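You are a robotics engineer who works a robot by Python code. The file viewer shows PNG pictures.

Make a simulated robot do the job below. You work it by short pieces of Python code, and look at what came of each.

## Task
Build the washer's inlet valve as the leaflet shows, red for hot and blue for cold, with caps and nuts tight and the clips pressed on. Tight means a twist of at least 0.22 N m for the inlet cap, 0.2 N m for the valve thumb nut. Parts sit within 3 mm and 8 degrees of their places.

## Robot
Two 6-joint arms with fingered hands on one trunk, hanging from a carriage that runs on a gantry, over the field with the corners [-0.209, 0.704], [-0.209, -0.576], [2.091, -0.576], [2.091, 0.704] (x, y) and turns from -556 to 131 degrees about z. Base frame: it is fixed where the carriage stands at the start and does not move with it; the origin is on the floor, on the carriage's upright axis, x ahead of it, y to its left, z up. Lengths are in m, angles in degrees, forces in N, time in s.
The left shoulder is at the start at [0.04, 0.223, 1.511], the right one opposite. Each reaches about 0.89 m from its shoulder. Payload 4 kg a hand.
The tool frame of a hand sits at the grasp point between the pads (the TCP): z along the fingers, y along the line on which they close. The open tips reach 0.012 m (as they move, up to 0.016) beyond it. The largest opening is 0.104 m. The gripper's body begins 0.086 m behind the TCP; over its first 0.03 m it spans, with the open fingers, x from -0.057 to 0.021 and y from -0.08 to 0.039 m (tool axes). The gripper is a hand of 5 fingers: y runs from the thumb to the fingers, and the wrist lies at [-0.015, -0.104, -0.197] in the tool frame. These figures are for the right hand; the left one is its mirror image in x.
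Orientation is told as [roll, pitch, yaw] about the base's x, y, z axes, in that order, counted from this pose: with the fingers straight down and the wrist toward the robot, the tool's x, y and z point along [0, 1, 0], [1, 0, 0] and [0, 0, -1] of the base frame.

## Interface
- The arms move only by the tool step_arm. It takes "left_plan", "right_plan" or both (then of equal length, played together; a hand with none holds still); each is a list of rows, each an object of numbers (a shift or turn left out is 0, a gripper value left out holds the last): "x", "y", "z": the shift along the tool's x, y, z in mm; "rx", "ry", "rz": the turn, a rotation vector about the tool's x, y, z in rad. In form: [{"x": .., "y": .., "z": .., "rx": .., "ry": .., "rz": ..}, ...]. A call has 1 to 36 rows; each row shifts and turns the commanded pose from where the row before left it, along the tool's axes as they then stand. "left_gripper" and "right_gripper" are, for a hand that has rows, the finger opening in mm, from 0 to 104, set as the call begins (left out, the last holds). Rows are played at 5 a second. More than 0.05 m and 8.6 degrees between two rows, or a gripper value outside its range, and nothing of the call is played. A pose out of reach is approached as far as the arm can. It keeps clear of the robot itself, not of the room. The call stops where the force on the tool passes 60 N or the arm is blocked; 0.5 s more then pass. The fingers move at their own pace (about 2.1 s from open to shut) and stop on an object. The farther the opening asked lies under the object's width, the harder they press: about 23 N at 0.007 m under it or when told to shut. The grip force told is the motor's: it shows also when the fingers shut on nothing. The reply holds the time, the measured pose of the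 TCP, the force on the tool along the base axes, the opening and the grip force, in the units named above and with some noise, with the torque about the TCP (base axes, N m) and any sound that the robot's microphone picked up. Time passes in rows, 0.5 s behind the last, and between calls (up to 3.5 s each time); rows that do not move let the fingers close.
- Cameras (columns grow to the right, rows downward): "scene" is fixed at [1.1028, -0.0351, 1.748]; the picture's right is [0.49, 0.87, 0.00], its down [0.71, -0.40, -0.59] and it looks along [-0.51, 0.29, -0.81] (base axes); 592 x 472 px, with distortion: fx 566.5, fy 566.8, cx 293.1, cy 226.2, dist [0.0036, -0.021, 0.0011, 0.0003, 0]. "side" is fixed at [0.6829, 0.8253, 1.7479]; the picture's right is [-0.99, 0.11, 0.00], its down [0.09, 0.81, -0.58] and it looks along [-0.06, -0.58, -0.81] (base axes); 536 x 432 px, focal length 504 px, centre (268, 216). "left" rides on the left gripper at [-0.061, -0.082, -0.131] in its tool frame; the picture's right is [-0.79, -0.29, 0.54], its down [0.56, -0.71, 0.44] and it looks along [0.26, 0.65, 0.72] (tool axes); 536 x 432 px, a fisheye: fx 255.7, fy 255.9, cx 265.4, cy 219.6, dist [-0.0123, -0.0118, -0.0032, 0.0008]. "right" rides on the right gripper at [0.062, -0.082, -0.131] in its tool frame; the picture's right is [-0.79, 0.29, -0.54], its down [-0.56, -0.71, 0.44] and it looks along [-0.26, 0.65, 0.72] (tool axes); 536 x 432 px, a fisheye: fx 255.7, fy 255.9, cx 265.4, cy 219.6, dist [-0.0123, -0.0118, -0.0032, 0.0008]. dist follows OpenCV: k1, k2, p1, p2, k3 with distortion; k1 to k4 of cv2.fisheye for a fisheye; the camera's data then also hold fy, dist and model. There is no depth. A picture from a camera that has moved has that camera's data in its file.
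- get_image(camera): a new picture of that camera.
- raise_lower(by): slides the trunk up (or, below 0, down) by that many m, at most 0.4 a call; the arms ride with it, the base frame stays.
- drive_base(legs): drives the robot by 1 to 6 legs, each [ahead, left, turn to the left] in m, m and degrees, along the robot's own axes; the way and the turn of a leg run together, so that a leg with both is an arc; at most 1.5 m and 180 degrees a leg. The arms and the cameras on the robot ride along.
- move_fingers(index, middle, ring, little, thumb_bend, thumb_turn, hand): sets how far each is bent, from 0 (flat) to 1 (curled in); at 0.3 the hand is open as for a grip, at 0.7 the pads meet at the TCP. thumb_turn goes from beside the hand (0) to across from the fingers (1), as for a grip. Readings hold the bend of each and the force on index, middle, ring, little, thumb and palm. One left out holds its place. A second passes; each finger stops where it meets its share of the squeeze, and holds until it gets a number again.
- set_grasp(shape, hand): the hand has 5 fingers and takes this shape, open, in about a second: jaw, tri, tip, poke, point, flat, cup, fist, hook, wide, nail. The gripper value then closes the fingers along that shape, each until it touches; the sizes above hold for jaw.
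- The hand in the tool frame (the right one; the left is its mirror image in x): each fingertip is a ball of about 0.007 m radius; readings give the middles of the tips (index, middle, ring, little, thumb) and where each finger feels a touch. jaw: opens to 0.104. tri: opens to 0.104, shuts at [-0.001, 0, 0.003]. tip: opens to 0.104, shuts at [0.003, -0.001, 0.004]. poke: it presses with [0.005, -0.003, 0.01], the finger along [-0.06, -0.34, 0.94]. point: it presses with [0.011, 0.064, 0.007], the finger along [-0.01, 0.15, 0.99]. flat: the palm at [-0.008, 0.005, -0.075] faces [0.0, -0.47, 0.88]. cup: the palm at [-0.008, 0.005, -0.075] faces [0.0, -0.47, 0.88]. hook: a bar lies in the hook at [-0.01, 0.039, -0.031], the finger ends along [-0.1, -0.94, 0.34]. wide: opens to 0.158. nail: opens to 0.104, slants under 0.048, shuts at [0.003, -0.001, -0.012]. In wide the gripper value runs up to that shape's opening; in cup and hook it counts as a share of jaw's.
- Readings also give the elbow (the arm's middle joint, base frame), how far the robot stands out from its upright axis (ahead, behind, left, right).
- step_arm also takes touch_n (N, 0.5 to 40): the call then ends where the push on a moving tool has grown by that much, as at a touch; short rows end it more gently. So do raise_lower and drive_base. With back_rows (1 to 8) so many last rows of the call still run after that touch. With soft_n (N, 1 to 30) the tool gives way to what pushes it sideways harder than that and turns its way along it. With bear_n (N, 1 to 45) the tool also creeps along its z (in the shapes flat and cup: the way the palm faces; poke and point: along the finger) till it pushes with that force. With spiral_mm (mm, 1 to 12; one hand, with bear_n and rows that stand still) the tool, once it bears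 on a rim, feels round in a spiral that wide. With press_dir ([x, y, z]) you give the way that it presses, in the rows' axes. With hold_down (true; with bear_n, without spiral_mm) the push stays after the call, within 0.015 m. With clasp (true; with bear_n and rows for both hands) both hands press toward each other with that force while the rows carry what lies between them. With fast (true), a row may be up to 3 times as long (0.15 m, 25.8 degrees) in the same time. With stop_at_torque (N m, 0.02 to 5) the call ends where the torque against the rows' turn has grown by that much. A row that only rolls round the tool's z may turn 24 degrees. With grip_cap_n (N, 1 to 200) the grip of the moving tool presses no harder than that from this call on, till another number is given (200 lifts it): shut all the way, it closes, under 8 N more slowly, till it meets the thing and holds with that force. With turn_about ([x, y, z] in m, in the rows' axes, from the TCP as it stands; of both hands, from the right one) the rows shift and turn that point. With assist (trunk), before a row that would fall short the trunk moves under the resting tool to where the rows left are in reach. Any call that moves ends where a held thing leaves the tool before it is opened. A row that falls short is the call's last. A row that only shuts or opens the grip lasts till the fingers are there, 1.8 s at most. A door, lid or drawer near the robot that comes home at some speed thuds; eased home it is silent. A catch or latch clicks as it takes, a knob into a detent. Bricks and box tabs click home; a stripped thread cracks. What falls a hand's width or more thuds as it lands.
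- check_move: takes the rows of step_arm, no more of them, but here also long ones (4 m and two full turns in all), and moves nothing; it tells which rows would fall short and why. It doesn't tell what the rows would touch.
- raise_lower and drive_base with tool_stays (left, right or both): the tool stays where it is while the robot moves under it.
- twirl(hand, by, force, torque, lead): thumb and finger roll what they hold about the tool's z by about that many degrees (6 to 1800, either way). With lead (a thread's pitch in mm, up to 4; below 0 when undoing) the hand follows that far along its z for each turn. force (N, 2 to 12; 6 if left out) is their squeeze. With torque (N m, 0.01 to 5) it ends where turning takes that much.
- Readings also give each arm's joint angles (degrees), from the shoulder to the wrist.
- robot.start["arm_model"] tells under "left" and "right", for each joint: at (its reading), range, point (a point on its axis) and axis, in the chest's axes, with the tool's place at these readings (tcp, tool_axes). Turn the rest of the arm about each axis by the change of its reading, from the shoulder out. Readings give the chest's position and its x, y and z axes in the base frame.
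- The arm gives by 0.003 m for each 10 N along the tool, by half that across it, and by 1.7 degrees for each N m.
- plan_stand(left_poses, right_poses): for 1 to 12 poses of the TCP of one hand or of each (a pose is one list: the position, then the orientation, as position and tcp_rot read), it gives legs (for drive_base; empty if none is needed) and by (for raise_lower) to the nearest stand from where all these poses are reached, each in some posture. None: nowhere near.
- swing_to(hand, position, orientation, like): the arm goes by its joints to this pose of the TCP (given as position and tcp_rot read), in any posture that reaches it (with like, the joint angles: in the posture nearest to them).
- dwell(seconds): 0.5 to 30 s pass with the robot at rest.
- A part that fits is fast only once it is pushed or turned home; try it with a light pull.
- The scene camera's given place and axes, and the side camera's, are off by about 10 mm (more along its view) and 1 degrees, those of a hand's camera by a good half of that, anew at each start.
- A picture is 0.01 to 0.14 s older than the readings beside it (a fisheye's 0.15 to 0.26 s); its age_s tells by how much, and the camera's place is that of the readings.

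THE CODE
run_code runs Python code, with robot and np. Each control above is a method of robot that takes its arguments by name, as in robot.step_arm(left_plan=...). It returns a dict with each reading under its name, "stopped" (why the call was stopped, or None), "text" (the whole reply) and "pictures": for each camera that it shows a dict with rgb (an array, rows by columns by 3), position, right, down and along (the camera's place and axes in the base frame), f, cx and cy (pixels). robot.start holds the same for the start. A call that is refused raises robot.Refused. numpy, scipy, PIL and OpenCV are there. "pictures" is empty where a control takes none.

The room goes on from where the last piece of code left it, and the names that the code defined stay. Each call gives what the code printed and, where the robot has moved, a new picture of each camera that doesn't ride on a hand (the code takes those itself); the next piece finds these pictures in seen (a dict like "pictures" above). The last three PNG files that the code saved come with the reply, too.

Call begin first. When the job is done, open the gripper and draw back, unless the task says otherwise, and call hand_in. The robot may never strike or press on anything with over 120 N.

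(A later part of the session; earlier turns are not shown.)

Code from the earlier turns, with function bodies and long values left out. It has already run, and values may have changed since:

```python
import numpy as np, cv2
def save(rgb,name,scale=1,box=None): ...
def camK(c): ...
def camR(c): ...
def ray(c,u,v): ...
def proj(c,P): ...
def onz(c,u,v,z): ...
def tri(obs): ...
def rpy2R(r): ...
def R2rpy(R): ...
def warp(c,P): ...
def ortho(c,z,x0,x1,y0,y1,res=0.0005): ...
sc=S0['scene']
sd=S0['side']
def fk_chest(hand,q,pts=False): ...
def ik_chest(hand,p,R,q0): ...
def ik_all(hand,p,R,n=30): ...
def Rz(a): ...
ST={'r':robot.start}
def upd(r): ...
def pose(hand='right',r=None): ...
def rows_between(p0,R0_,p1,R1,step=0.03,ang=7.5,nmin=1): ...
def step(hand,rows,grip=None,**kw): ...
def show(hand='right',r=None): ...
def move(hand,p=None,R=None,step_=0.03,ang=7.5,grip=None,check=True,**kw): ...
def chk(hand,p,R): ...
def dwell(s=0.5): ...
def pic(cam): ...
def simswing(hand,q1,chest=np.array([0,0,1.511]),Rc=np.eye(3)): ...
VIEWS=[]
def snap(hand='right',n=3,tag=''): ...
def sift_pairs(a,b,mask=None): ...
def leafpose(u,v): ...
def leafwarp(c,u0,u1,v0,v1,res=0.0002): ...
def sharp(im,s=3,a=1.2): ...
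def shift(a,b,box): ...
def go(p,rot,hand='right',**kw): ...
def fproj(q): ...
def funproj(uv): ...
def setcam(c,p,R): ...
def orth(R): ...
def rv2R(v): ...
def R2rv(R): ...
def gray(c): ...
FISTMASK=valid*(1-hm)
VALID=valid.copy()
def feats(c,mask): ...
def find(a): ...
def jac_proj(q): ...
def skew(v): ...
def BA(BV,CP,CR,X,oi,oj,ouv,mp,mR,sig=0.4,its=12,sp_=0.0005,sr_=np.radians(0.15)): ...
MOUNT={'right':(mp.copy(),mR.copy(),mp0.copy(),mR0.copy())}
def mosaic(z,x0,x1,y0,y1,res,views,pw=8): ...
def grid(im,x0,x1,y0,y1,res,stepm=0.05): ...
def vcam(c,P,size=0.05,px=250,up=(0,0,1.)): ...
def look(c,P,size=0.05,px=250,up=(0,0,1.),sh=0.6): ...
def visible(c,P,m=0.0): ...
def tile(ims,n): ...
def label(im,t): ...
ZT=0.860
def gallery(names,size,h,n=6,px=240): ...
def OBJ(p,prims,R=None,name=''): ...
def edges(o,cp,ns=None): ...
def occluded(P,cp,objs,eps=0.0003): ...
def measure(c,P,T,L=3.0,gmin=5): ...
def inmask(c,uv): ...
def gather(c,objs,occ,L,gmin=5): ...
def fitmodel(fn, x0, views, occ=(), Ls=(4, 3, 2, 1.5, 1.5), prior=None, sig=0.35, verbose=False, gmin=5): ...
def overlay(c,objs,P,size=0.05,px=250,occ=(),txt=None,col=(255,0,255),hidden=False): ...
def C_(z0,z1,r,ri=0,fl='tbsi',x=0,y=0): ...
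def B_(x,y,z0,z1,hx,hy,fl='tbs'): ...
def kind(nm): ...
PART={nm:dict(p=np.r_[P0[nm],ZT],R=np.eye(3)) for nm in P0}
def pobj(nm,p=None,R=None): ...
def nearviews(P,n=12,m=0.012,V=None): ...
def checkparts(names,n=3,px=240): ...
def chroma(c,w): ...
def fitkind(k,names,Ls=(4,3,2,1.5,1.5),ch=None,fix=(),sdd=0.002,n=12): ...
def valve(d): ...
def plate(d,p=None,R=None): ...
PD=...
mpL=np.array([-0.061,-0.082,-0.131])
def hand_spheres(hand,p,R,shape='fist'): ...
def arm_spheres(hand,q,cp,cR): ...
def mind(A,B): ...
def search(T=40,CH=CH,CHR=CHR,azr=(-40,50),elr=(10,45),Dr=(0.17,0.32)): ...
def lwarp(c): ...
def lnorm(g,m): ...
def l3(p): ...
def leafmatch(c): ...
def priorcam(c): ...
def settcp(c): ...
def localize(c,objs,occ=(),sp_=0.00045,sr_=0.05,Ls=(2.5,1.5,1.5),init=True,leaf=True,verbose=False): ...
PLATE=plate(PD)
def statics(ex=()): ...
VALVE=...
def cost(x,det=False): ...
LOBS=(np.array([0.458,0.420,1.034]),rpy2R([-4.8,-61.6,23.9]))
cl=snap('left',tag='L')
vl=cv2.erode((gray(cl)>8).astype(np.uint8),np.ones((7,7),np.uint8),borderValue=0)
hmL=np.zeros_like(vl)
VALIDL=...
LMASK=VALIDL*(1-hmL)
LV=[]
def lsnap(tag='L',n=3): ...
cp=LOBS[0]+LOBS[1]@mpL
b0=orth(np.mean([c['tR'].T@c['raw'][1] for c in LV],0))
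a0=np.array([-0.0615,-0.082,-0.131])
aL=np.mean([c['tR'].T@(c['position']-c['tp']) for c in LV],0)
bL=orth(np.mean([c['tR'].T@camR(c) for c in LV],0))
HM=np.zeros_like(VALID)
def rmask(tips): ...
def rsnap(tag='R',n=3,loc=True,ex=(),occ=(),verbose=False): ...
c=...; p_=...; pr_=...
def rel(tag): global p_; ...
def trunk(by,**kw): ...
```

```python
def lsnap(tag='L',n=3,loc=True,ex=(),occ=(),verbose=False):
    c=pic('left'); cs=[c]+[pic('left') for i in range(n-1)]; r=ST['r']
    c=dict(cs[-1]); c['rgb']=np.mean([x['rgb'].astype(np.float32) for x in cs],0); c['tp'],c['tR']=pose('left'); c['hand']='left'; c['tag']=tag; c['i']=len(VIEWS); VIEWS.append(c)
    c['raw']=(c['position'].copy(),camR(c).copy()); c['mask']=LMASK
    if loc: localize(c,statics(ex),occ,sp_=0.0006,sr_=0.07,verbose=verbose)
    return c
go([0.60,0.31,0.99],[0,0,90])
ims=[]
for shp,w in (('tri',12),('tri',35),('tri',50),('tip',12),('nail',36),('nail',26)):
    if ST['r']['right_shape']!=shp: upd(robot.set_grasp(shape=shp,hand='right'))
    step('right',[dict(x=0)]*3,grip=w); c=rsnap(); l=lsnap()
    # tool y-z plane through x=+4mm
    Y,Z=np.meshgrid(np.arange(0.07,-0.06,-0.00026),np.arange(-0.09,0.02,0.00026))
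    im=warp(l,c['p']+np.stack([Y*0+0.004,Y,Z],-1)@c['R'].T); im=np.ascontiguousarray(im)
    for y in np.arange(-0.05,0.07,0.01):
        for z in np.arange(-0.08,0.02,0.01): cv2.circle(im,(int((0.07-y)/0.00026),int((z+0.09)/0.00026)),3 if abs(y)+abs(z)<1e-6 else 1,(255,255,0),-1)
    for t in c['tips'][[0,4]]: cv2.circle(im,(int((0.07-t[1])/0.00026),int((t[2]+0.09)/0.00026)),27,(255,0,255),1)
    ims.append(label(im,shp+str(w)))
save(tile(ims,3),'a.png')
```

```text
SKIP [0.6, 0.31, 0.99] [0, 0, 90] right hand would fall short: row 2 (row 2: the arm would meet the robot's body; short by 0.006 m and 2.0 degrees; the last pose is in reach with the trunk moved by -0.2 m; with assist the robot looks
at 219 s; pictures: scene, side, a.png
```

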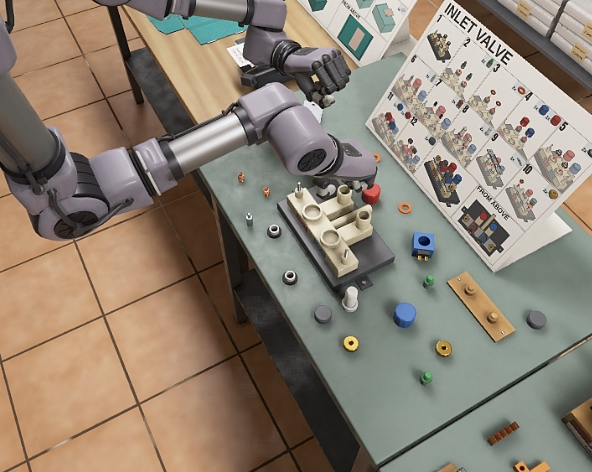

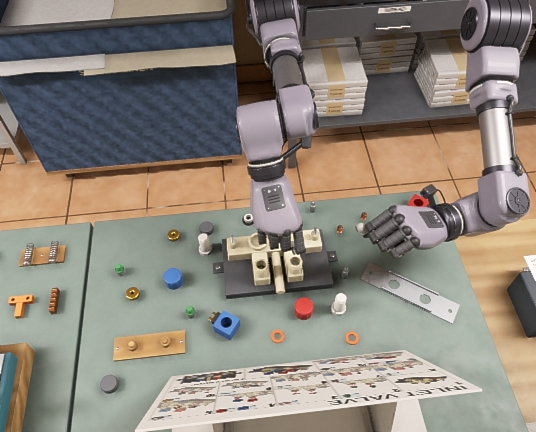

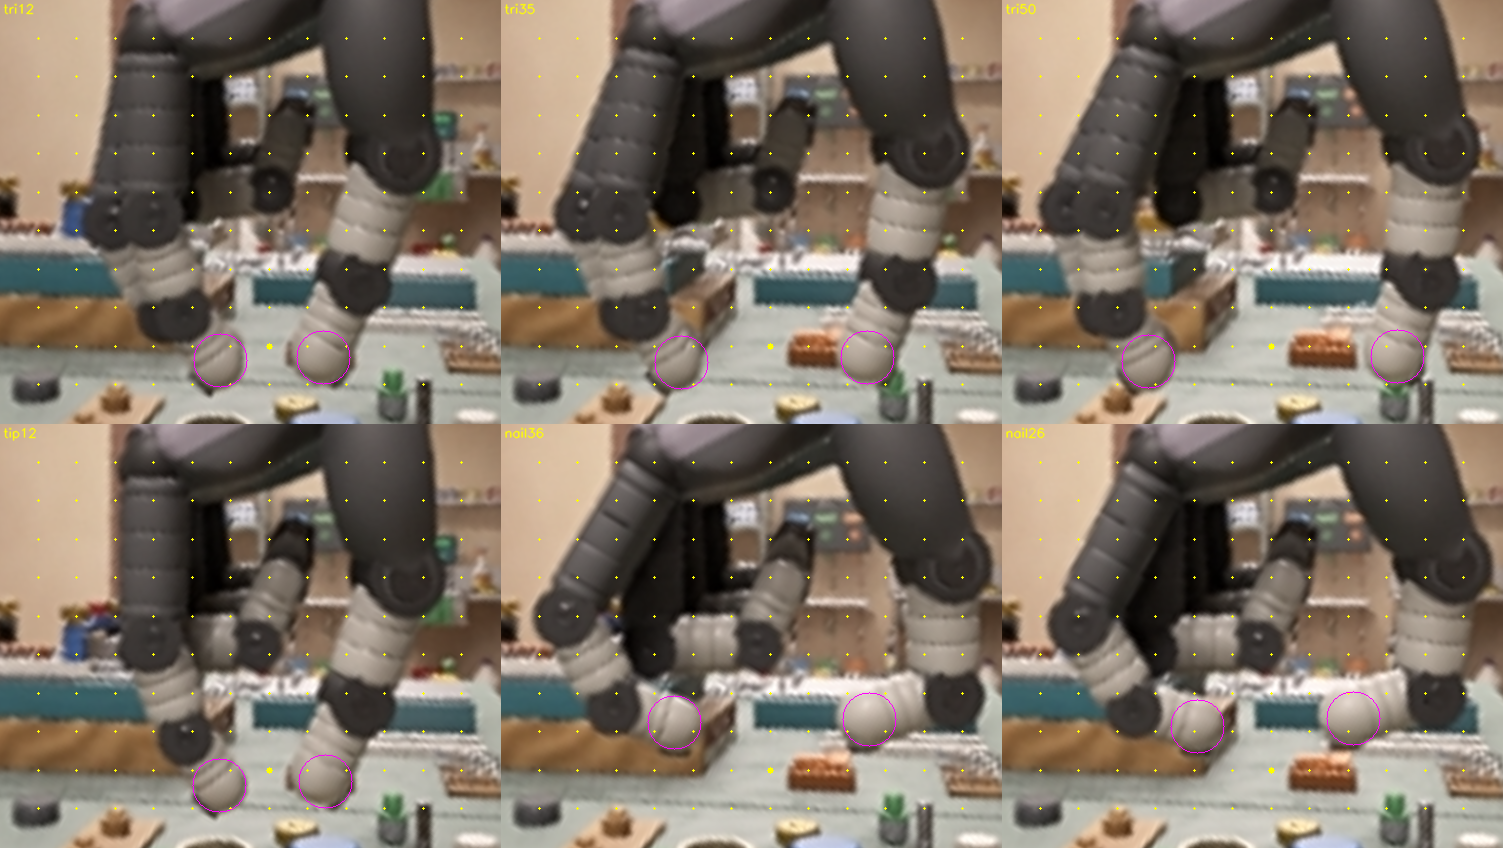

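```python
lib7=r'''
def finger_spheres(c):
    T=c['tips']; out=[]; shp=c.get('shape','tri')
    nail=shp=='nail'
    for k in ((0,1) if shp in('tri','jaw') else (0,)):
        d1=np.array([0,0.95,-0.3]) if nail else np.array([0,0.62,-0.78]); d2=np.array([0,0.5,-0.86]) if nail else np.array([0,0.25,-0.97])
        for s in (0,0.006,0.011,0.016): out.append((T[k]+d1*s,0.0078))
        for s in (0.007,0.014,0.021,0.028): out.append((T[k]+d1*0.016+d2*s,0.009))
    d1=np.array([0,-0.97,-0.22]) if nail else np.array([0,-0.42,-0.9]); d2=np.array([0,0,-1.]) if nail else np.array([0,-0.3,-0.95])
    for s in (0,0.007,0.014,0.021): out.append((T[4]+d1*s,0.009))
    for s in (0.008,0.016,0.024,0.032): out.append((T[4]+d1*0.021+d2*s,0.0105))
    for s in (0.04,0.05,0.06): out.append((T[4]+d1*0.021+d2*s,0.014))
    return dict(spheres=(np.array([c['p']+c['R']@p for p,r in out]),np.array([r for p,r in out])),p=np.zeros(3),R=np.eye(3),prims=[])
_occ0=globals().get('_occ0',occluded)
def occluded(P,cp,objs,eps=0.0003):
    occ=_occ0(P,cp,objs,eps)
    for o in objs:
        if 'spheres' in o:
            C,r=o['spheres']; D=cp-P; L=np.linalg.norm(D,axis=1,keepdims=True); D=D/L
            V=C[None]-P[:,None]; t=(V*D[:,None]).sum(2); d2=(V**2).sum(2)-np.maximum(t,0)**2
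            occ|=(d2<(r+0.0007)**2).any(1)
    return occ
HT=np.zeros_like(VALID); cv2.fillPoly(HT,[np.array([(280,262),(300,225),(290,200),(300,165),(330,145),(380,145),(500,200),(536,190),(536,432),(440,432),(435,385),(385,345),(370,320),(320,365),(270,362),(262,300)])],1)
TIGHT=VALID*(1-HT)
def rsnap(tag='R',n=3,loc=True,ex=(),occ=(),verbose=False):
    c=snap('right',n,tag); c['raw']=(c['position'].copy(),camR(c).copy()); c['mask']=rmask(c['tips']); c['shape']=ST['r']['right_shape']; c['width']=ST['r']['right_width']
    if loc: localize(c,statics(tuple(ex)+tuple(HELD)),tuple(occ)+tuple(heldobjs(c)),verbose=verbose)
    c['mask']=TIGHT; return c
HELD={}
def heldobjs(c):
    p,R=(c['p'],c['R']) if 'p' in c else (c['tp'],c['tR'])
    return [anyobj(nm,p+R@h[0],R@h[1]) for nm,h in HELD.items()]
def anyobj(nm,p=None,R=None):
    if nm=='plate': return plate(PD,PLATE['p'] if p is None else p,PLATE['R'] if R is None else R)
    return pobj(nm,p,R)
def both(ex=(),verbose=False):
    c=rsnap(ex=ex,verbose=verbose); l=lsnap(ex=tuple(ex)+tuple(HELD),occ=[finger_spheres(c)]+heldobjs(c),verbose=verbose); return c,l
def handR(yaw,tilt=0):
    # tilt>0 raises the fingers' side
    return rpy2R([0,0,yaw])@rv2R([-np.radians(tilt),0,0])
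CHAN={'wash':(1,-0.5,-0.5),'spr':(1,-0.5,-0.5)}
def others(nm): return [VALVE]+[pobj(n) for n in PART if n!=nm and n not in HELD]+([PLATE] if nm!='plate' and 'plate' not in HELD else [])
def fitpose(nm,p,R,views,c,sp_=(0.002,0.002,0.0005),st=0.01,syaw=1e-4,Ls=(3,2,1.5,1.5),ch='auto'):
    # pose of a part in world; rotation about its mid height; c: right view for finger occlusion
    o=anyobj(nm,p,R); h=max(q[4] for q in o['prims']); m=np.array([0,0,h/2]); K=0.02
    def pr(x): Rn=rv2R(x[3:]/K)@R; return p+R@m+x[:3]-Rn@m,Rn
    if ch=='auto': ch=CHAN.get(kind(nm))
    vs=[chroma(v,ch) for v in views] if ch else views
    occ=others(nm)+([finger_spheres(c)] if c is not None else [])
    x,inf=fitmodel(lambda x,v:[anyobj(nm,*pr(x))],np.zeros(6),vs,occ,Ls,prior=np.r_[sp_,np.radians([st,st,syaw])*K])
    inf['sd']=np.r_[inf['sd'][:3]*1000,np.degrees(inf['sd'][3:]/K)]
    return (*pr(x),inf)
def tiltof(R): return np.round(np.degrees([np.arctan2(R[0,2],R[2,2]),np.arctan2(R[1,2],R[2,2])]),1)
def vis(views,objs,P,size=0.07,px=450,c=None,name='a.png',extra=(),raw=True):
    occ=([finger_spheres(c)] if c is not None else [])+[VALVE]+list(extra)
    ims=[overlay(v,objs,P,size,px,occ=occ) for v in views]
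    if raw: ims+=[look(v,P,size,px)[0] for v in views]
    save(tile(ims,len(views) if not raw or len(views)>2 else 2*len(views)),name)
def shiftw(d,hand='right',rv=None,n=1,**kw):
    p,R=pose(hand); d=R.T@np.array(d,float)*1000; n=max(n,int(np.ceil(np.linalg.norm(d)/20)))
    row=dict(x=float(d[0]/n),y=float(d[1]/n),z=float(d[2]/n))
    if rv is not None: r=R.T@np.array(rv)/n; row.update(rx=float(r[0]),ry=float(r[1]),rz=float(r[2]))
    return step(hand,[row]*n,**kw)
def trunk(by,**kw): return upd(robot.raise_lower(by=float(by),**kw))
def grip(w,cap=None,n=3,**kw):
    if cap is not None: kw['grip_cap_n']=cap
    return step('right',[dict(x=0)]*n,grip=w,**kw)
def shape(s):
    if ST['r']['right_shape']!=s: upd(robot.set_grasp(shape=s,hand='right'))
def servo(pt,g,tol=0.0004,tolz=0.0005,Rt=None,nmax=12,ex=(),verbose=True):
    # bring the tool point g onto the world point pt
    for i in range(nmax):
        c=rsnap(ex=ex); rv=None
        Rn=c['R']
        if Rt is not None and np.linalg.norm(R2rv(Rt@c['R'].T))>np.radians(0.3): rv=R2rv(Rt@c['R'].T); Rn=Rt
        e=np.array(pt)-(c['p']+Rn@g)
        if verbose: print('  err',np.round(e*1000,2),end=';')
        if rv is None and np.hypot(e[0],e[1])<tol and abs(e[2])<tolz: break
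        if i==nmax-1: break
        if abs(e[2])<tolz: e[2]=0
        shiftw(e,rv=rv)
    if verbose: print()
    return c
def gtri(r): return np.array([-0.0012,-0.0003+((r+0.008)-np.sqrt((r+0.007)**2-0.0083**2))/2,0.0034])
'''
open('lib7.py','w').write(lib7); exec(lib7)
shape('tri'); grip(26)
nm='filt1'; Rg=handR(110,3.0); g=gtri(0.0053); gp=PART[nm]['p']+[0,0,0.026]
print(R2rpy(Rg),Rg@np.array([0,0.01,0]))
go([0.70,0.37,0.99],Rg)
go(gp-Rg@g+[0,0,0.03],Rg); show()
c,l=both(verbose=True)
p,R,inf=fitpose(nm,PART[nm]['p'],np.eye(3),[c],c,sp_=(0.002,0.002,1e-5)); print((p-PART[nm]['p'])*1000,inf['n'],inf['sd'])
vis([c,l],[pobj(nm)],gp,0.09,c=c)
```

```text
[  0.  -3. 110.] [-0.0034  0.0094  0.0005]
right p [0.7879, 0.4071, 0.9196] rot [-0.4, -2.8, 110.2] F [0.6, -0.4, -0.9] T [-0.04, 0.0, -0.01] w 0.0256 gf 0.1 ff [0.1, 0.1, 0.0, 0.1, 0.0, 0.1] q [15.0, 19.8, 0.0, 66.1, 42.7, -48.5, -38.4]
{'nl': 149, 'ne': 1420, 'med': 0.21838892741104807, 'dp': array([ 0.97, -0.47,  0.61]), 'dr': array([-0.  , -0.03, -0.01]), 'sd': array([0.06, 0.06, 0.08])}
{'nl': 142, 'ne': 2256, 'med': 0.24516601134717864, 'dp': array([-0.04, -0.29,  0.58]), 'dr': array([-0.03,  0.05, -0.05]), 'sd': array([0.08, 0.1 , 0.1 ])}
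[0. 0. 0.] 0 [2.     2.     0.01   0.01   0.01   0.0001]
at 225 s; pictures: scene, side, a.png
```

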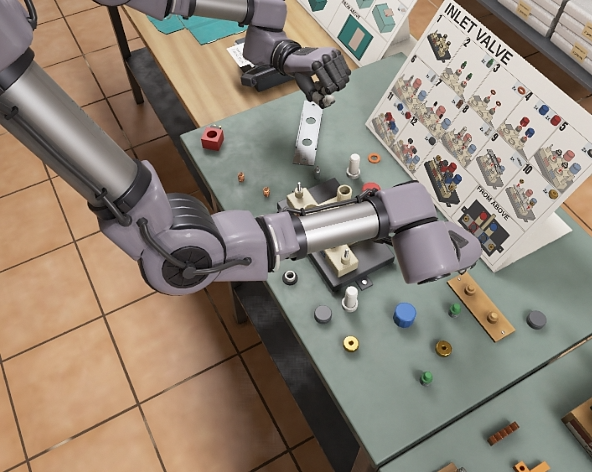

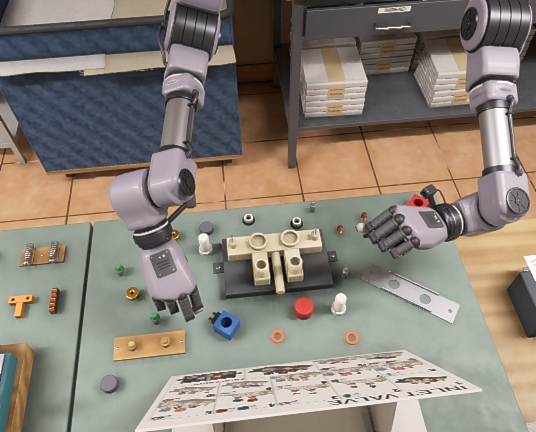

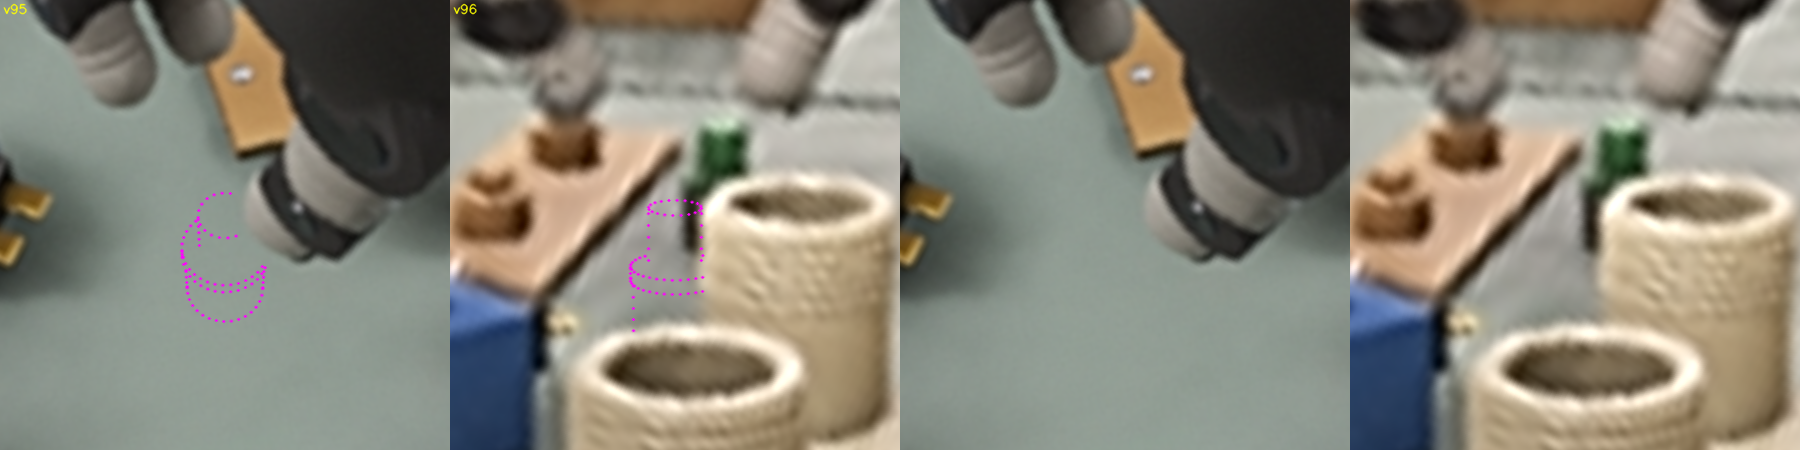

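```python
print(ST['r']['text'][-400:])
go([0.82,0.40,0.97],handR(130,0)); c=rsnap(ex=('filt1',),verbose=True)
s1=pic('scene'); s2=pic('side')
print(tri([(s1,455,305),(s2,155,316)]),tri([(sc,429,277),(sd,190,309.5)]))
save(c['rgb'],'r.png',2)
```

```text
0.0426, -0.0101, -0.0623], [-0.0002, -0.0214, 0.0027]]
right_joint angles: [15.0, 19.8, 0.0, 66.2, 42.5, -48.4, -38.3]
right_elbow: [0.7343, 0.0153, 1.205]
trunk travel left (down, up): [-0.764, 0.036]
robot x, y, heading: [0.393, -0.141, 90.3]
stands out: [0.602, 0.094, 0.285, 0.499]
chest position: [0.3946, -0.1374, 1.5111]
chest axes: [[-0.0031, 1.0, 0.0], [-1.0, -0.0031, 0.0], [0.0, 0.0, 1.0]]
{'nl': 175, 'ne': 2494, 'med': 0.22177840060836837, 'dp': array([0.62, 0.32, 0.79]), 'dr': array([ 0.02, -0.04, -0.03]), 'sd': array([0.07, 0.08, 0.09])}
(array([0.8439, 0.4228, 0.8986]), [0.0005488787776041752, 0.0005488787776040141]) (array([0.7799, 0.4174, 0.9001]), [0.0011096363750301166, 0.001109636375030404])
at 227 s; pictures: scene, side, r.png
```

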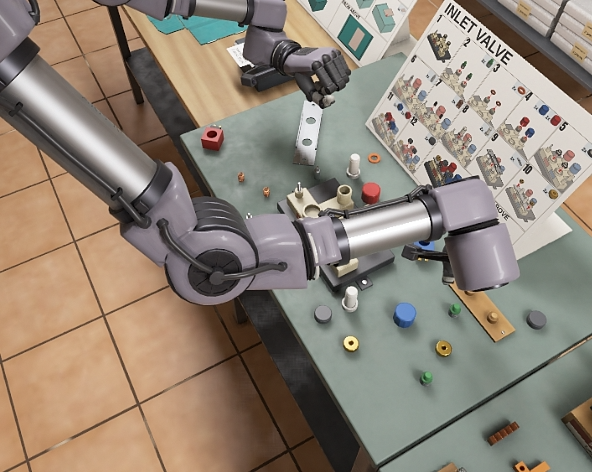

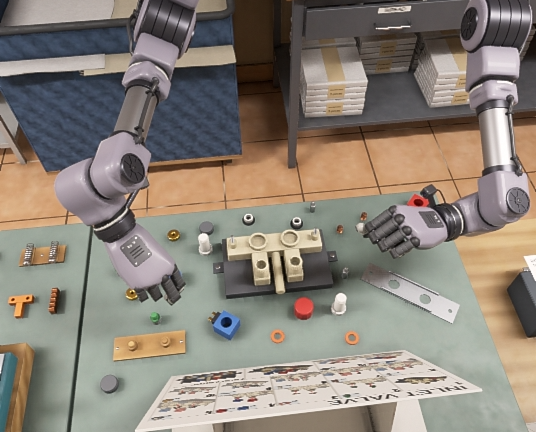

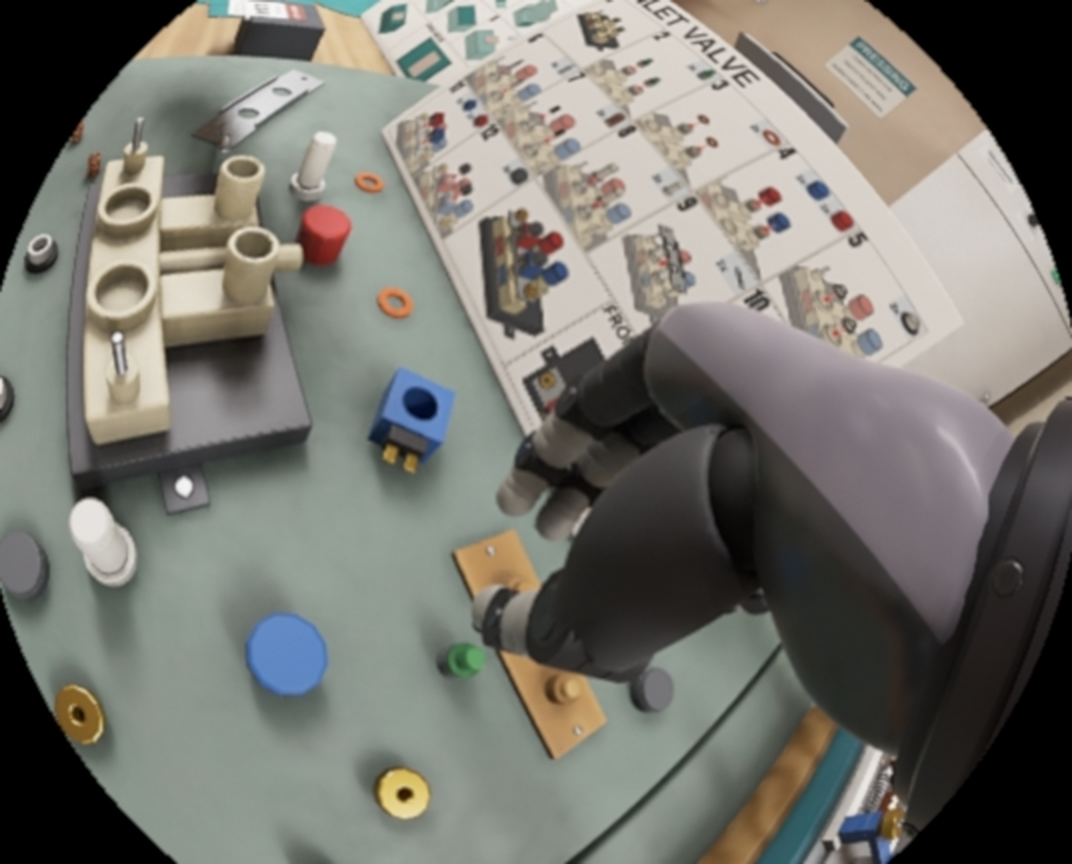

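```python
def refind(nm,views,c=None,guess=None,Ls=(4,3,2,1.5),apply=True):
    p0=PART[nm]['p'] if guess is None else np.r_[guess[:2],ZT]
    p,R,inf=fitpose(nm,p0,PART[nm]['R'],views,c,sp_=(0.003,0.003,1e-5),Ls=Ls,syaw=5 if kind(nm)=='coil' else 1e-4)
    print(nm,'moved',np.round((p-PART[nm]['p'])[:2]*1000,2),'n',inf['n'],'rms',round(inf['rms'],2))
    if apply and inf['n']>15: PART[nm]['p']=np.r_[p[:2],ZT]; PART[nm]['R']=Rz(np.degrees(np.arctan2(R[1,0],R[0,0])))
    return inf
gs=onz(c,467/2,660/2,ZT+0.0296); print(gs)
refind('filt1',[c],c,gs)
for n in ('capB','nut2','coilB','tube2','capR','wash2'): refind(n,[c],c,apply=False,Ls=(2,1.5))
gp=PART[nm]['p']+[0,0,0.026]
go(gp-Rg@g+[0,0,0.018],Rg); show()
c,l=both(); refind(nm,[c,l],c,apply=False)
vis([c,l],[pobj(nm)],gp,0.09,c=c)
```

```text
[0.8549 0.4064 0.8896]
filt1 moved [63.8  -0.14] n 69 rms 0.69
capB moved [ 0.18 -0.16] n 104 rms 0.26
nut2 moved [ 0.09 -0.26] n 89 rms 0.3
coilB moved [-0.1  -0.06] n 179 rms 0.18
tube2 moved [-0.05 -0.04] n 138 rms 0.26
capR moved [-0.83  0.33] n 101 rms 0.22
wash2 moved [-0.31  0.1 ] n 105 rms 0.23
right p [0.8528, 0.4035, 0.9072] rot [0.3, -2.9, 109.7] F [0.0, 0.5, -0.4] T [0.0, 0.01, 0.01] w 0.0256 gf 0.0 ff [0.0, 0.0, 0.0, 0.1, 0.0, 0.0] q [21.6, 25.6, 0.0, 50.8, 56.3, -46.4, -52.0]
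filt1 moved [-0.9  -2.79] n 68 rms 0.37
at 228 s; pictures: scene, side, a.png
```

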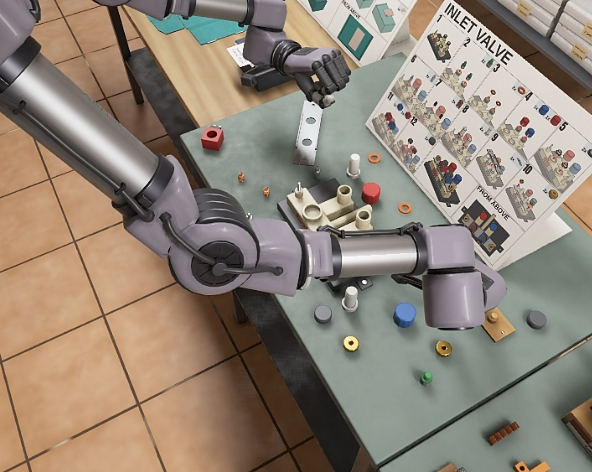

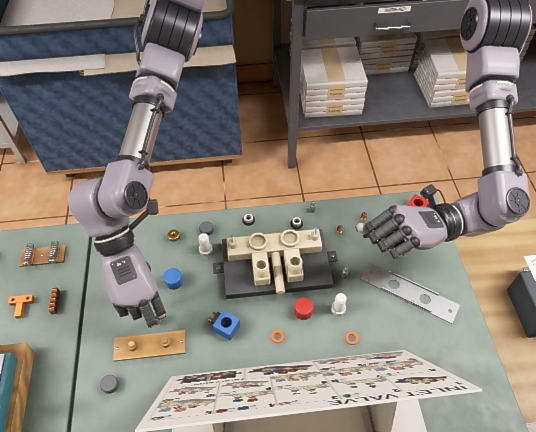

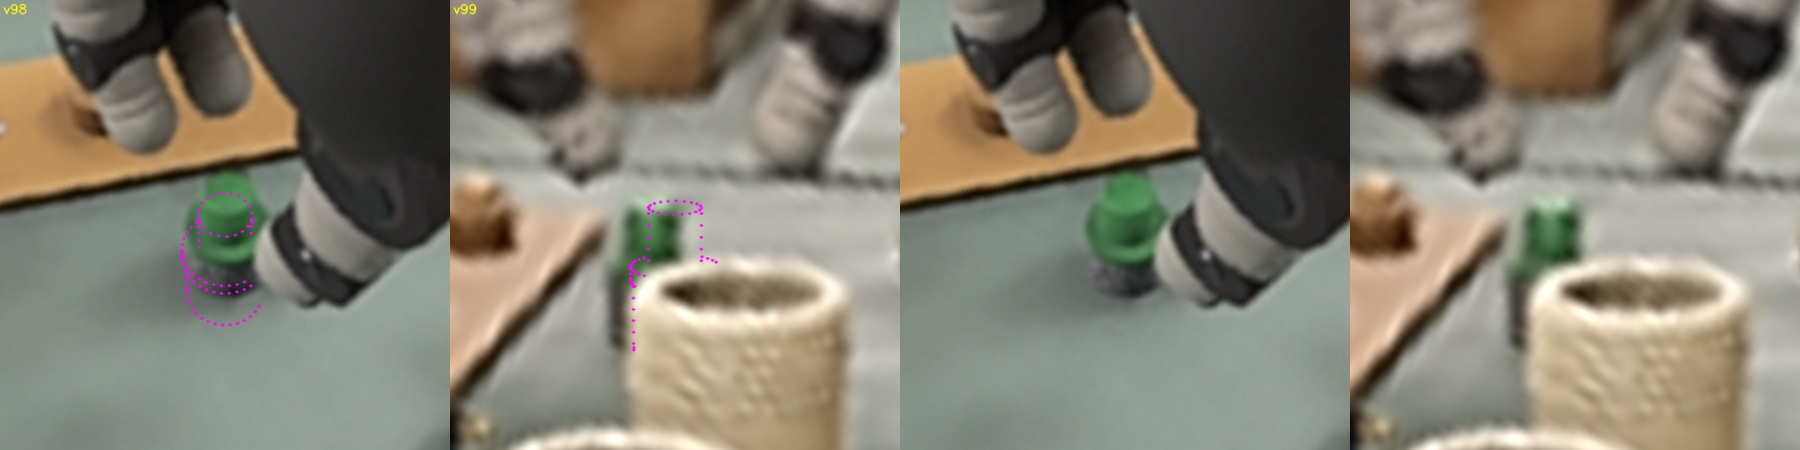

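```python
lib8=r'''
def edgescore(objs,views,occ,shifts):
    tot=np.zeros(len(shifts))
    for v in views:
        cp=np.array(v['position']); E=[edges(o,cp) for o in objs]; P=np.vstack([e[0] for e in E]); T=np.vstack([e[1] for e in E])
        k=inmask(v,proj(v,P)); P,T=P[k],T[k]
        if not len(P): continue
        k=~occluded(P,cp,list(objs)+list(occ)); P,T=P[k],T[k]
        if len(P)<4: continue
        im=cv2.GaussianBlur(np.asarray(v['rgb'],np.float32),(0,0),0.5); gx=cv2.Sobel(im,cv2.CV_32F,1,0)/8; gy=cv2.Sobel(im,cv2.CV_32F,0,1)/8
        t=proj(v,P+T*1e-4)-proj(v,P); t/=np.linalg.norm(t,axis=1,keepdims=True)+1e-12
        uv=proj(v,P[None]+shifts[:,None]).astype(np.float32)
        a=cv2.remap(gx,uv[...,0],uv[...,1],cv2.INTER_LINEAR); b=cv2.remap(gy,uv[...,0],uv[...,1],cv2.INTER_LINEAR)
        gn=np.linalg.norm(-a*t[None,:,1,None]+b*t[None,:,0,None],axis=2); gt=np.linalg.norm(a*t[None,:,0,None]+b*t[None,:,1,None],axis=2)
        tot+=(np.sqrt(gn)-np.sqrt(gt)).sum(1)
    return tot
def coarse(nm,p,R,views,c,rad=0.006,dz=(0,),st=0.0005,ch='auto'):
    a=np.arange(-rad,rad+1e-9,st); S=np.array([(x,y,z) for x in a for y in a for z in dz])
    if ch=='auto': ch=CHAN.get(kind(nm))
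    vs=[chroma(v,ch) for v in views] if ch else views
    s=edgescore([anyobj(nm,p,R)],vs,others(nm)+([finger_spheres(c)] if c is not None else []),S)
    return p+S[s.argmax()]
def refind(nm,views,c=None,guess=None,rad=0.006,apply=True):
    p0=PART[nm]['p'] if guess is None else np.r_[guess[:2],ZT]
    p0=coarse(nm,p0,PART[nm]['R'],views,c,rad)
    p,R,inf=fitpose(nm,p0,PART[nm]['R'],views,c,sp_=(0.002,0.002,1e-5),Ls=(1.5,1.5),syaw=5 if kind(nm)=='coil' else 1e-4)
    print(nm,'at',p[:2],'moved',np.round((p-PART[nm]['p'])[:2]*1000,2),'n',inf['n'],'rms',round(inf['rms'],2))
    inf['moved']=np.linalg.norm((p-PART[nm]['p'])[:2])
    if apply and inf['n']>15: PART[nm]['p']=np.r_[p[:2],ZT]; PART[nm]['R']=Rz(np.degrees(np.arctan2(R[1,0],R[0,0])))
    return inf
'''
open('lib8.py','w').write(lib8); exec(lib8)
c97=VIEWS[97]
refind(nm,[c97],c97,apply=False,rad=0.008); refind(nm,[c],c,apply=False,rad=0.008); refind(nm,[c,l,c97],c,rad=0.008)
vis([c,l,c97],[pobj(nm)],gp,0.07,c=c,raw=False)
```

```text
filt1 at [0.8554 0.4114] moved [2.21 5.44] n 104 rms 0.29
filt1 at [0.8553 0.4116] moved [2.06 5.6 ] n 71 rms 0.42
filt1 at [0.8553 0.4114] moved [2.16 5.43] n 234 rms 0.35
at 228 s; pictures: a.png
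```

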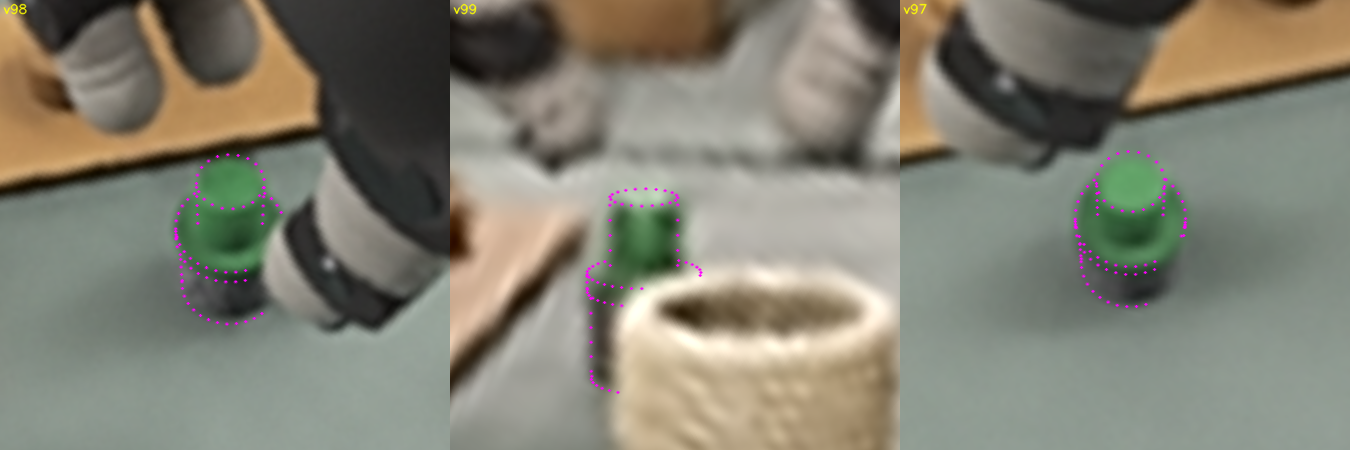

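```python
gp=PART[nm]['p']+[0,0,0.0265]
c=servo(gp+[0,0,0.016],g,tol=0.001,tolz=0.002,Rt=Rg)
shiftw(gp-(c['p']+c['R']@g),n=4,touch_n=3)
c=servo(gp,g,tol=0.0005,tolz=0.0006); refind(nm,[c],c,apply=False,rad=0.003)
cb=c
grip(0,cap=6,n=8); dwell(0.5); show(); print(ST['r']['right_fingertips'])
c,l=both(ex=(nm,))
p,R,inf=fitpose(nm,PART[nm]['p'],np.eye(3),[c,l],c,sp_=(0.002,0.002,0.0003),st=3,Ls=(2,1.5,1.5)); print((p-PART[nm]['p'])*1000,tiltof(R),inf['sd'])
vis([c,l],[pobj(nm,p,R)],gp,0.06,c=c)
```

```text
err [ 1.06  5.83 -1.55];  err [ 0.23 -0.3  -2.27];  err [-0.12 -1.18 -0.15];  err [-0.49  0.35 -0.22];
  err [ 0.06 -0.02  2.82];  err [-0.84  0.52 -0.24];  err [ 0.1  -0.1  -0.15];
filt1 at [0.8552 0.4116] moved [-0.1   0.17] n 77 rms 0.33
right p [0.8555, 0.4083, 0.8905] rot [0.2, -3.0, 109.8] F [-0.2, -0.2, 0.2] T [0.0, 0.0, -0.02] w 0.0039 gf 5.5 ff [3.4, 2.9, 0.0, 0.0, 6.0, 0.1] q [27.2, 24.5, 0.0, 39.5, 59.4, -43.8, -60.2]
[[0.0051, 0.0098, 0.004], [-0.01, 0.0075, 0.0039], [-0.0275, -0.0051, -0.0663], [-0.0434, -0.0077, -0.07], [0.0005, -0.0103, 0.0031]]
[0.4476 0.856  0.2755] [-2.  -1.9] [0.1613 0.2573 0.2401 1.4017 1.49   0.0001]
at 240 s; pictures: scene, side, a.png
```

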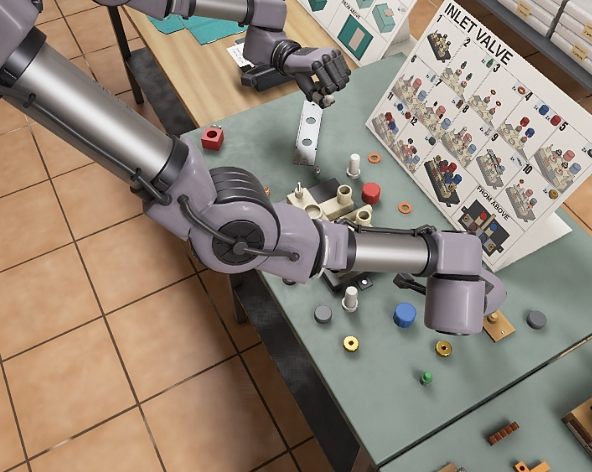

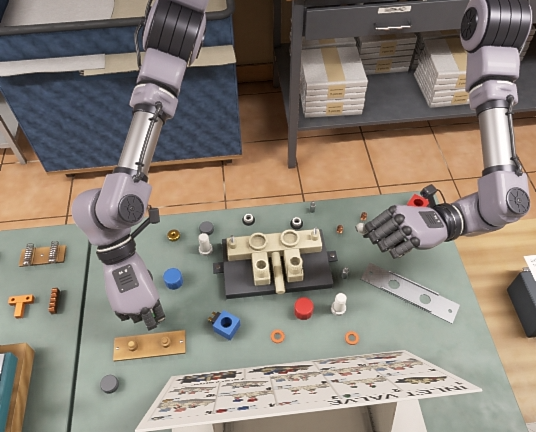

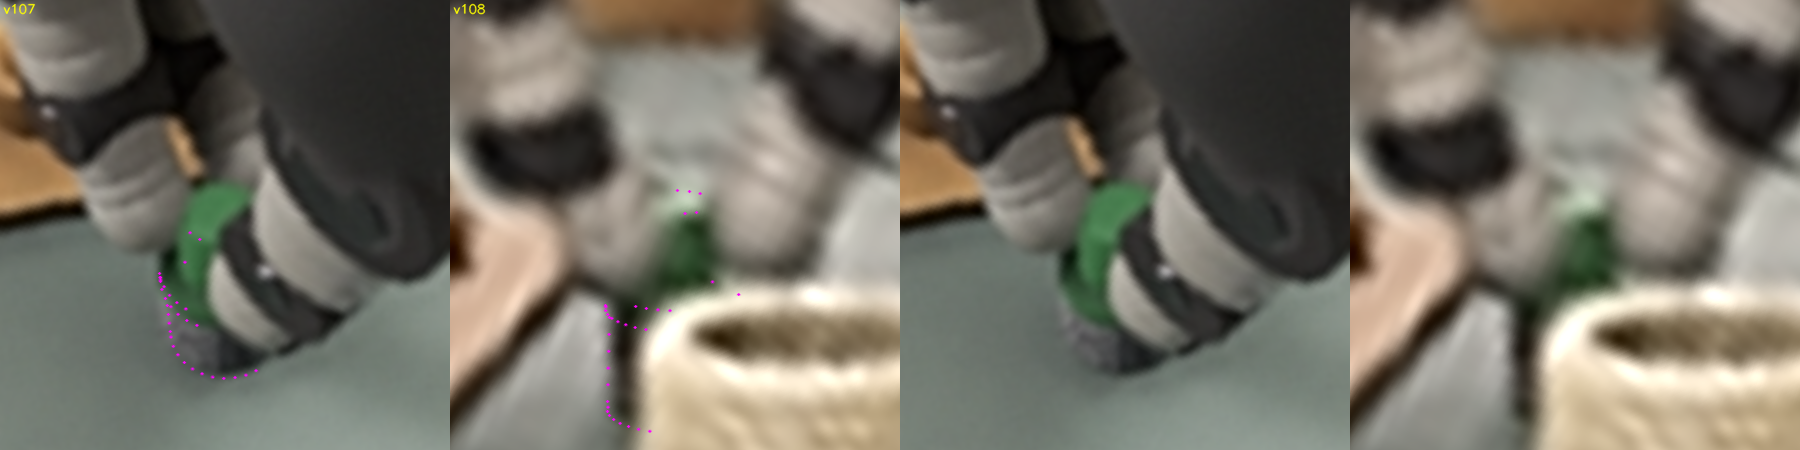

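```python
def sethold(nm,c,p,R): HELD[nm]=(c['R'].T@(p-c['p']),c['R'].T@R)
def held(nm,c): return c['p']+c['R']@HELD[nm][0],c['R']@HELD[nm][1]
sethold(nm,c,PART[nm]['p']+[0,0,0.0005],np.eye(3))
shiftw([0,0,0.024],n=4); shiftw([0,0,0.08]); show()
INL={'H':np.array([0.6161-0.032,0.2875+0.0671,ZT+0.0753]),'C':np.array([0.6161+0.032,0.2875+0.0671,ZT+0.0753])}
SEAT={'H':np.array([0.6161-0.032,0.2875,ZT+0.0547]),'C':np.array([0.6161+0.032,0.2875,ZT+0.0547])}
STUD={'H':np.array([0.6161-0.0821,0.2875,ZT+0.0811]),'C':np.array([0.6161+0.0821,0.2875,ZT+0.0811])}
tgt=INL['H']
go(tgt+[0,0,0.03]-Rg@HELD[nm][0],Rg); go(tgt+[0,0,0.008]-Rg@HELD[nm][0],Rg); show()
c,l=both(verbose=True); p0,R0h=held(nm,c)
p,R,inf=fitpose(nm,p0,R0h,[c,l],c,sp_=(0.002,0.002,0.0007),st=3,Ls=(2,1.5,1.5)); print((p-p0)*1000,tiltof(R),inf['sd'],inf['n'],inf['rms'],(p-tgt)*1000)
vis([c,l],[pobj(nm,p,R),VALVE],p+[0,0,0.008],0.06,c=c)
```

```text
right p [0.8522, 0.4071, 0.9929] rot [0.1, -2.9, 109.8] F [-0.1, -1.1, -0.8] T [0.0, 0.01, -0.01] w 0.0036 gf 5.9 ff [3.6, 2.6, 0.1, 0.0, 5.4, 0.0] q [14.7, 30.4, 0.0, 74.0, 50.4, -56.1, -33.9]
right p [0.5855, 0.3503, 0.9741] rot [0.1, -3.0, 110.3] F [0.4, -0.5, 0.2] T [-0.02, -0.02, 0.01] w 0.0036 gf 5.7 ff [3.7, 2.9, 0.0, 0.1, 5.4, 0.0] q [0.7, -6.3, 0.0, 97.4, 9.0, -60.9, -23.9]
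{'nl': 93, 'ne': 1667, 'med': 0.18478391772347671, 'dp': array([-0.21,  0.8 ,  0.01]), 'dr': array([ 0.02, -0.01,  0.04]), 'sd': array([0.08, 0.07, 0.1 ])}
{'nl': 142, 'ne': 2205, 'med': 0.24848511689515693, 'dp': array([ 0.06, -0.57,  0.45]), 'dr': array([-0.06, -0.04,  0.  ]), 'sd': array([0.08, 0.1 , 0.1 ])}
[-0.8641  0.2067  0.4914] [ 1.9 -0.8] [0.1672 0.1467 0.163  0.8528 0.922  0.0001] 96 0.25375628772823755 [ 0.9466 -0.8623 10.0635]
at 246 s; pictures: scene, side, a.png
```

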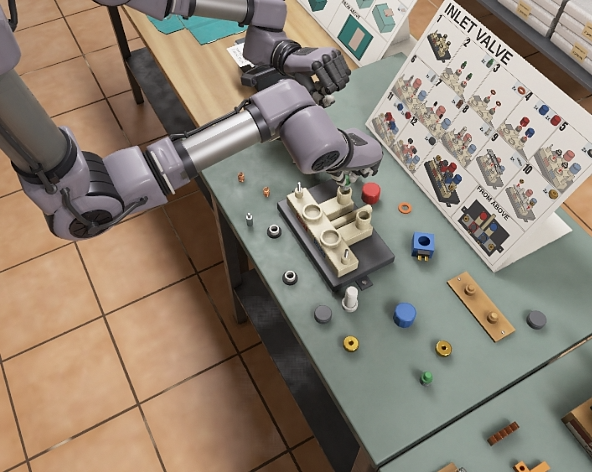

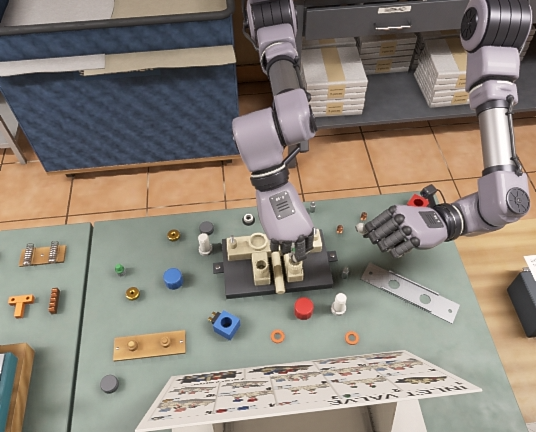

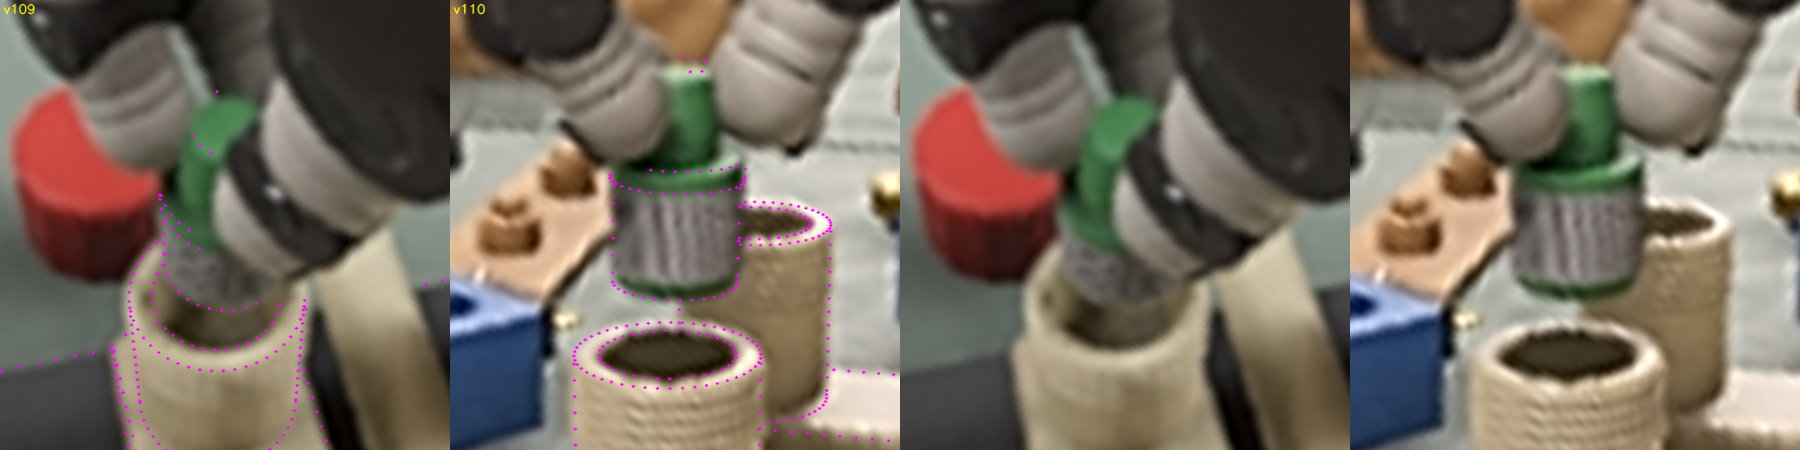

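```python
p,R,inf=fitpose(nm,p,np.eye(3),[c,l],c,sp_=(0.002,0.002,0.0007),st=1.0,Ls=(1.5,1.5)); print(tiltof(R),(p-tgt)*1000)
sethold(nm,c,p,R)
c=servo(tgt+[0,0,0.003],HELD[nm][0],tol=0.0003,tolz=0.0015,nmax=25)
c,l=both(); p0,R0h=held(nm,c); p,R,inf=fitpose(nm,p0,R0h,[c,l],c,sp_=(0.001,0.001,0.0005),st=1,Ls=(1.5,1.5)); print('check',(p-tgt)*1000,tiltof(R))
def descend(d,touch=2.5,nm=None,tgt=None):
    r=trunk(-d,touch_n=touch); r=dwell(0.5); c=rsnap()
    s='F %s ff %s'%(r['right_mean force'],r['right_finger forces'])
    if nm: s+=' bottom-tgt %s'%np.round((held(nm,c)[0]-tgt)*1000,2)
    print(s); return c
if np.hypot(*(p-tgt)[:2])<0.0005:
    c=descend(p[2]-tgt[2]+0.006,2.5,nm,tgt)
l=lsnap(ex=(nm,)); vis([c,l],[pobj(nm,*held(nm,c)),VALVE],tgt+[0,0,0.005],0.06,c=c)
```

```text
[ 0.4 -0.2] [ 1.1306 -1.0453 10.2537]
  err [-1.05  1.04 -7.27];  err [-0.25 -1.05  0.05];  err [-0.34 -1.05  0.06];  err [-0.7   0.3   0.19];  err [0.06 0.51 0.25];  err [-0.07  0.45  0.17];  err [ 0.84 -0.06  0.22];  err [ 0.16 -1.32  1.12];  err [-0.25  0.03  1.07];
check [ 0.3709 -0.1573  1.6884] [ 0.6 -0.6]
F [-0.59, -0.1, 0.11] ff [3.9, 2.8, 0.1, 0.1, 5.3, 0.1] bottom-tgt [ 0.13  0.12 -5.65]
at 257 s; pictures: scene, side, a.png
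```

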